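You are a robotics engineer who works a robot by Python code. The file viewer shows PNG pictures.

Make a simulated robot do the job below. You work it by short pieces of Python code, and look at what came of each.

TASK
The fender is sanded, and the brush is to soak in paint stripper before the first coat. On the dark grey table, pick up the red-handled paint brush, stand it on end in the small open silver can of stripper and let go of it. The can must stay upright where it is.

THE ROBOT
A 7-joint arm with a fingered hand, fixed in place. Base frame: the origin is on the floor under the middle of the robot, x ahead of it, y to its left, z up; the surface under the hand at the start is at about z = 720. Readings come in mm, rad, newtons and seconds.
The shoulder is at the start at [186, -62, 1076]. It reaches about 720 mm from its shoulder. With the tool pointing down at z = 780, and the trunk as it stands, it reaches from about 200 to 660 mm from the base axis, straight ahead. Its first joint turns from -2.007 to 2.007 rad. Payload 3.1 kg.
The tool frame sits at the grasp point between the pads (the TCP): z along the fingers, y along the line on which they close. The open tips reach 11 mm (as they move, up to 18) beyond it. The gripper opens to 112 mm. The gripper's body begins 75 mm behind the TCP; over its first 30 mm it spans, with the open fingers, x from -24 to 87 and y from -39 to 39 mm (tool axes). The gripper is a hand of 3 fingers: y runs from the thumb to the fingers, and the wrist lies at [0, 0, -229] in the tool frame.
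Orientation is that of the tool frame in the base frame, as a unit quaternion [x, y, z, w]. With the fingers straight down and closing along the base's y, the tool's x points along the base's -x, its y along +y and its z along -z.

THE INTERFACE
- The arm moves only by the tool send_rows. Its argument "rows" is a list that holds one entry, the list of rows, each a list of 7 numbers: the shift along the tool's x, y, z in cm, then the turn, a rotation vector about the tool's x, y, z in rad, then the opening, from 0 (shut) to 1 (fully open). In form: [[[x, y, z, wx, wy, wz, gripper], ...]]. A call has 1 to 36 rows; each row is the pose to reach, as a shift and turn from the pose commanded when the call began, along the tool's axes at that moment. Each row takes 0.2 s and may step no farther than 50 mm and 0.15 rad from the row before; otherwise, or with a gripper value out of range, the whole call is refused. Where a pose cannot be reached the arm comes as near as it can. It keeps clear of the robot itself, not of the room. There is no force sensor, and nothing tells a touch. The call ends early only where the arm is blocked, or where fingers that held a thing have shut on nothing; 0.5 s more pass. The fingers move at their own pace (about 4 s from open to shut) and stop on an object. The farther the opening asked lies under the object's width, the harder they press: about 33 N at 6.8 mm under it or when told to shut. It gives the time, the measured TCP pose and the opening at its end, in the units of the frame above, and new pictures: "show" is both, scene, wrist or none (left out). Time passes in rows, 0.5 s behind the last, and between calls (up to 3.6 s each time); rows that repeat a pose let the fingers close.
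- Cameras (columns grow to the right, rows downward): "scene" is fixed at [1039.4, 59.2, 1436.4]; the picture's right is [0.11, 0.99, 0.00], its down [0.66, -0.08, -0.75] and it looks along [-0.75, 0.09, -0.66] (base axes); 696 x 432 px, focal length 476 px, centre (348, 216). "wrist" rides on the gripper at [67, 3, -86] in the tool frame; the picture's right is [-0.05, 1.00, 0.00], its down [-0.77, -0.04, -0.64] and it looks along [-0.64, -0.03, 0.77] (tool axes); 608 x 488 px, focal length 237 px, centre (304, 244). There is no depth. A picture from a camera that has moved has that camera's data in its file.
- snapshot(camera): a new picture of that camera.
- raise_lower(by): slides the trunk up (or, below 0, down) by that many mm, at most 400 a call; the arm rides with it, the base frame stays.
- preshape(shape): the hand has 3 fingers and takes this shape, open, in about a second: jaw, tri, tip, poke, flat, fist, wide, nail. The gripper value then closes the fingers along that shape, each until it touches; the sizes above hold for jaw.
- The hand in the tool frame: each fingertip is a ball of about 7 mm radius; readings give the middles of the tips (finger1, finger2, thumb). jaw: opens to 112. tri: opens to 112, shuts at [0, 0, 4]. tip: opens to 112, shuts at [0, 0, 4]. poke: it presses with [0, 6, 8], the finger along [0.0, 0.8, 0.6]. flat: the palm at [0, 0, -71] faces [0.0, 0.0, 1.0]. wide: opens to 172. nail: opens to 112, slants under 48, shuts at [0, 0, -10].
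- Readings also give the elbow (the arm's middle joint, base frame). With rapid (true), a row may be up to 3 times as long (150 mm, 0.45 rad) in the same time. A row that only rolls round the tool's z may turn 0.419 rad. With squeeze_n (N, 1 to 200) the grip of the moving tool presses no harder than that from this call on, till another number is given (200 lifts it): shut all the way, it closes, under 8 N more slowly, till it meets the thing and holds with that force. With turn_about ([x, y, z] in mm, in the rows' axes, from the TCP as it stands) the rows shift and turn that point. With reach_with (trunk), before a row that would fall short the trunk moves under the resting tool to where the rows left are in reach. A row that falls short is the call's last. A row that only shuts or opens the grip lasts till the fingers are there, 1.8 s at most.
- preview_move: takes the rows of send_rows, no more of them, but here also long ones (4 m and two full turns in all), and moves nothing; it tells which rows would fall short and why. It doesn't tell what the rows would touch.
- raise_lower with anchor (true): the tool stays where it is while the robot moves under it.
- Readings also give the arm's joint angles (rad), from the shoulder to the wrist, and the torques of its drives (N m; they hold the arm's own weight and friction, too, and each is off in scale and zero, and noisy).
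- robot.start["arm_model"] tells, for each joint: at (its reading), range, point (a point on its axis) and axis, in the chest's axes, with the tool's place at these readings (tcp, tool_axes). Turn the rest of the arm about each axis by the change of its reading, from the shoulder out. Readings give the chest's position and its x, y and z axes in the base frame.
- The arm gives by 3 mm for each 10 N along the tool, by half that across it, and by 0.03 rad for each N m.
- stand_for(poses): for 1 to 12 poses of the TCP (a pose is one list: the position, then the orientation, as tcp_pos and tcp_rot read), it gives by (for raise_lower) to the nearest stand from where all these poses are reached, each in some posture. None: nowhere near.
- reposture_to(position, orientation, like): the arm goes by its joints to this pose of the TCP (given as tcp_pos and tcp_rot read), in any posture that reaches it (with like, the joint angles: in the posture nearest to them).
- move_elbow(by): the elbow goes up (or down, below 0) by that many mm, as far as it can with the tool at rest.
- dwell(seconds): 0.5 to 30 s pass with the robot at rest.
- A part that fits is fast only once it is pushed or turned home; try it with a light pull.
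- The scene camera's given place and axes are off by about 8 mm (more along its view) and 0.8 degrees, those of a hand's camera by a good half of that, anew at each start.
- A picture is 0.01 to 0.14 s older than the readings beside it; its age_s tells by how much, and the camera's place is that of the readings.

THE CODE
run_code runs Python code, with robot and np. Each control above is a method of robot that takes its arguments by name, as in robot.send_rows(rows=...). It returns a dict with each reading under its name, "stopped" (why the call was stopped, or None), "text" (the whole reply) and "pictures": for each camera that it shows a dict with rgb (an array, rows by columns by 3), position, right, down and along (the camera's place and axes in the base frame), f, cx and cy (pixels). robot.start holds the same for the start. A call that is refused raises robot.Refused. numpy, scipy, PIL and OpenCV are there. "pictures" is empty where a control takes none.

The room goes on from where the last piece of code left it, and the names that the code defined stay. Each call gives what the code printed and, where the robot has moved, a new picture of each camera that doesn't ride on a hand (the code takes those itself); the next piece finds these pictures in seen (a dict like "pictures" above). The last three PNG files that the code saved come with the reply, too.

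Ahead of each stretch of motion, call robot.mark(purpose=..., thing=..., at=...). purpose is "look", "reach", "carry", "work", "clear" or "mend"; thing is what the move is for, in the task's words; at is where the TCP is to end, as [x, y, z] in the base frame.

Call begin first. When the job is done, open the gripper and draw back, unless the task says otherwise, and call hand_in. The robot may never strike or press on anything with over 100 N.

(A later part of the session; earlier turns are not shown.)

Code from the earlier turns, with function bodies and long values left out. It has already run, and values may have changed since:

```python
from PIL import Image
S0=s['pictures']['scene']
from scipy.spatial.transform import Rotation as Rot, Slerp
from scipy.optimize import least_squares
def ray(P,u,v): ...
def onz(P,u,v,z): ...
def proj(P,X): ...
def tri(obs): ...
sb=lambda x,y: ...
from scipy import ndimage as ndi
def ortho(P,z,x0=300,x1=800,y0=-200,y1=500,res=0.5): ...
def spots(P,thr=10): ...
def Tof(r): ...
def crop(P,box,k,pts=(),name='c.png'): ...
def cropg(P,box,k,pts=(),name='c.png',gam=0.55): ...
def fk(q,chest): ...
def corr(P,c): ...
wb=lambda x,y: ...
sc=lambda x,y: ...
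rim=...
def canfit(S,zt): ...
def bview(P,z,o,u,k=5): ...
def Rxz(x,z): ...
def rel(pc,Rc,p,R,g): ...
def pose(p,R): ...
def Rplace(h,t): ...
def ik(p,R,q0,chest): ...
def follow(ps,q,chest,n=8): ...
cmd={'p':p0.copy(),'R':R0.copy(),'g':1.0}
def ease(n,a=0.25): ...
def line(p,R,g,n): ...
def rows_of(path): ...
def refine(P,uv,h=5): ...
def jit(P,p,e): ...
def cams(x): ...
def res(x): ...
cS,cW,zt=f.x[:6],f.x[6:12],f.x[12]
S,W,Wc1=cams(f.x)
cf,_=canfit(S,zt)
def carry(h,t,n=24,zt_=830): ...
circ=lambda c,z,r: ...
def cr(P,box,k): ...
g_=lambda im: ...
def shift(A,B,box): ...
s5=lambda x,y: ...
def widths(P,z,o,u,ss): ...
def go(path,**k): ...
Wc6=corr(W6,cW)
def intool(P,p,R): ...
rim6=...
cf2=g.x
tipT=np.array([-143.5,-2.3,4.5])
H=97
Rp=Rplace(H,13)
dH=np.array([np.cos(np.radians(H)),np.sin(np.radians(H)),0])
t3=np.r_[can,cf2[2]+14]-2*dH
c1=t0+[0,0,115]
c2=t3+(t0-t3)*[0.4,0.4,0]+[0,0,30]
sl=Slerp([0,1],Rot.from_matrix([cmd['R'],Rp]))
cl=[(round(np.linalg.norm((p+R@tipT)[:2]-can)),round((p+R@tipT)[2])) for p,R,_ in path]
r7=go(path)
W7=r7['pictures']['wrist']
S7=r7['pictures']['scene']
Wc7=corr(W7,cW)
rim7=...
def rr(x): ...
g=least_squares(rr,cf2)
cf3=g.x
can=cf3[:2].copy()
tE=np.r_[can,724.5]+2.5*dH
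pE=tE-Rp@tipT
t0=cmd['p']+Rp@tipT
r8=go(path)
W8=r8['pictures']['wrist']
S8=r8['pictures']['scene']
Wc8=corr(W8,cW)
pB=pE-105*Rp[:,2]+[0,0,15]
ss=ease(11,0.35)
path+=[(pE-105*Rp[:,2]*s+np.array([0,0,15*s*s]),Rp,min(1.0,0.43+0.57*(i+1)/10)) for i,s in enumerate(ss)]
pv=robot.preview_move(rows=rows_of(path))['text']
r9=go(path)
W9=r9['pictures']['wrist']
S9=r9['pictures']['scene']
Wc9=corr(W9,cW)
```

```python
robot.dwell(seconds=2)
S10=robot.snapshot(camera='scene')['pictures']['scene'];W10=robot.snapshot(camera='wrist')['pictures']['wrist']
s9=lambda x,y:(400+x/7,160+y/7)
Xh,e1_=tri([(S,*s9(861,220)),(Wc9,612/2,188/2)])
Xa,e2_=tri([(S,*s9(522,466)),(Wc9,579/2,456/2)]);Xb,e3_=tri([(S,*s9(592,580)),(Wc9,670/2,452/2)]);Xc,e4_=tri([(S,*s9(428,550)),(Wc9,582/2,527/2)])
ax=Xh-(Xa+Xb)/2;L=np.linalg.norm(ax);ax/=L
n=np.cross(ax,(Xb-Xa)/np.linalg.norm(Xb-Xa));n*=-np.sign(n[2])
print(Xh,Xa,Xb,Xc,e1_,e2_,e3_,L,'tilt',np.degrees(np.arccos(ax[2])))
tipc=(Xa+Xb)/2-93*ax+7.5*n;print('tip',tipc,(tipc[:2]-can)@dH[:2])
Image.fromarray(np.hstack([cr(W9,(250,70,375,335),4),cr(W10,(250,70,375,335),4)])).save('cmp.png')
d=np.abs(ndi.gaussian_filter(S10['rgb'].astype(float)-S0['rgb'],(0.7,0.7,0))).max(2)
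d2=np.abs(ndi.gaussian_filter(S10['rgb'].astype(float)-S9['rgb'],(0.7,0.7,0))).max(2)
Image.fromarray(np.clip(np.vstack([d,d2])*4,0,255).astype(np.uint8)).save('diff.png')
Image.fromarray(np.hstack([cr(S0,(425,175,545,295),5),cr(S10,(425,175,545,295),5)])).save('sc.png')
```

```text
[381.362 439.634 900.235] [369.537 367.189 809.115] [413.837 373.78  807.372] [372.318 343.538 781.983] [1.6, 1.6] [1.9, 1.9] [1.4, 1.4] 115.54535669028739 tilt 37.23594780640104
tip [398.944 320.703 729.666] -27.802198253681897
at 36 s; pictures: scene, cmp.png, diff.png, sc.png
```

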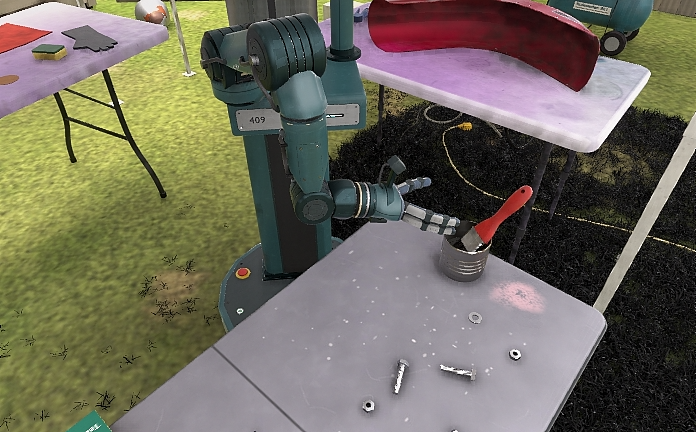

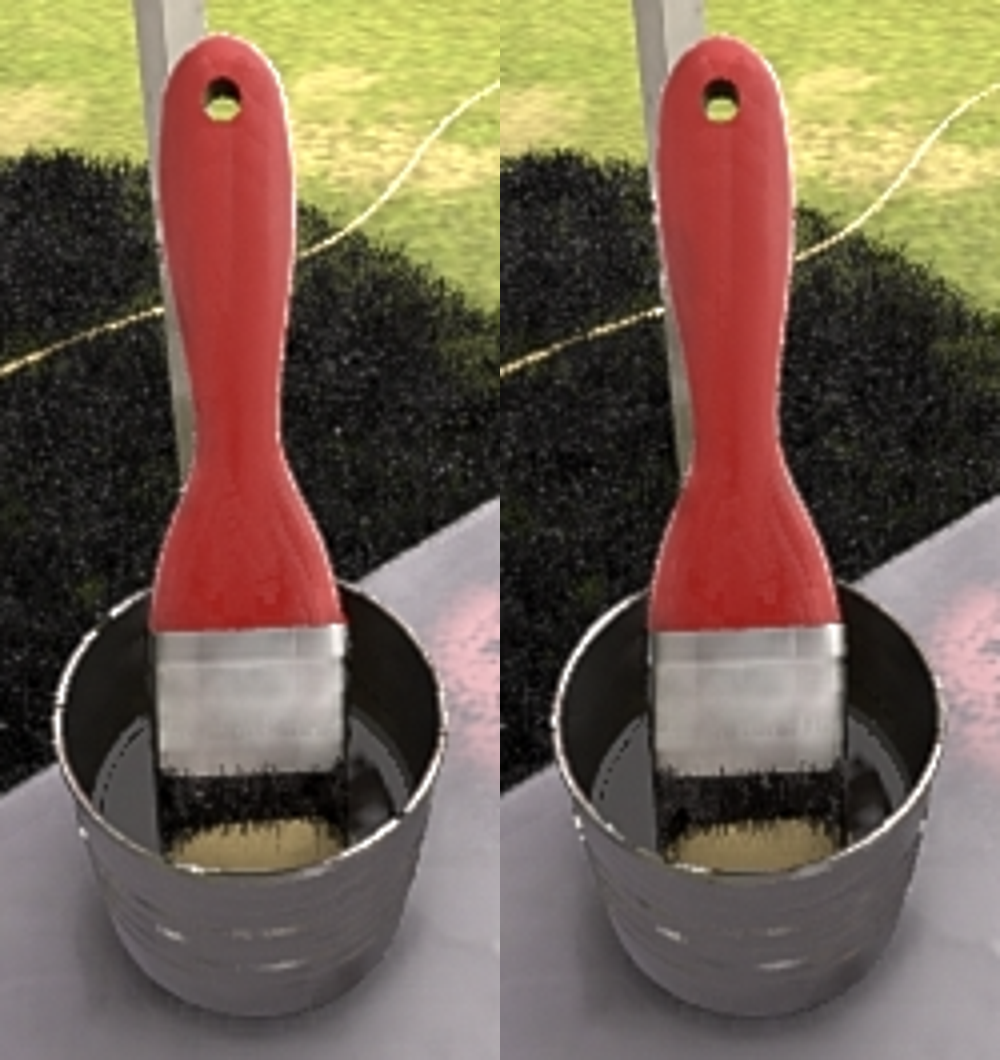

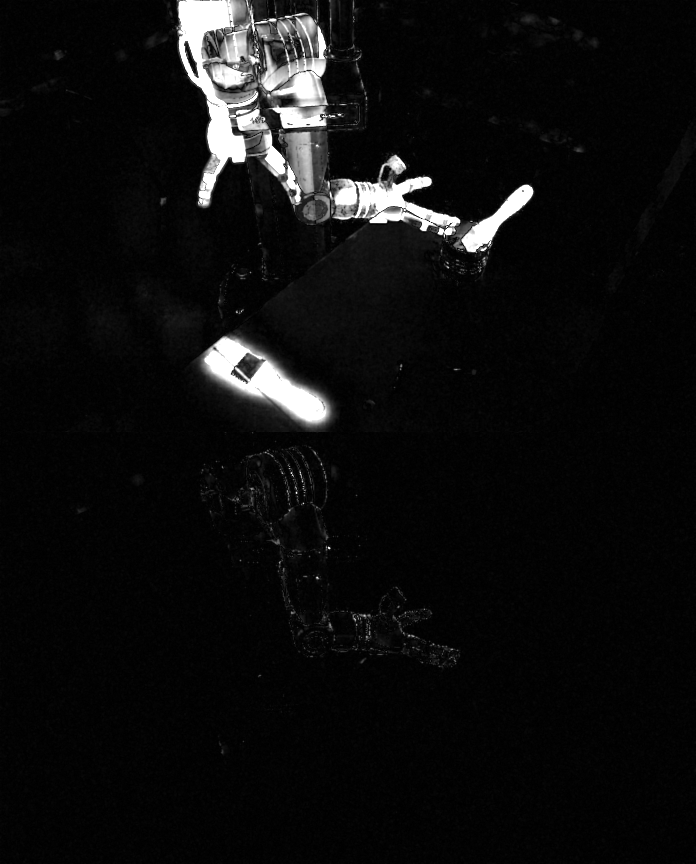

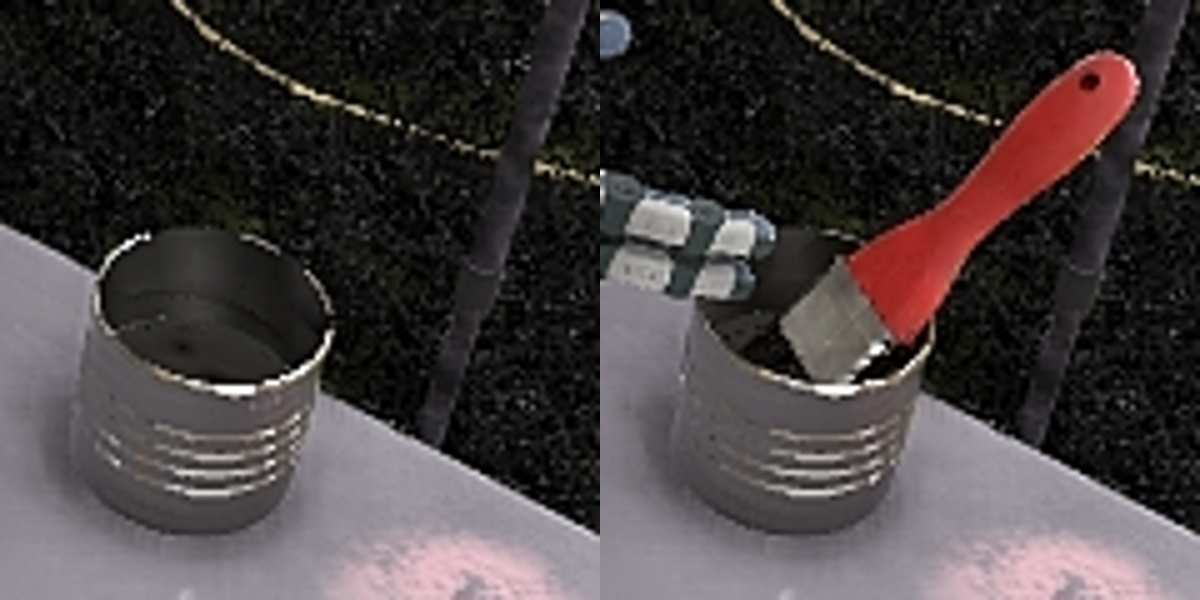

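Request:
hand_in()

```text
Handed in.
```

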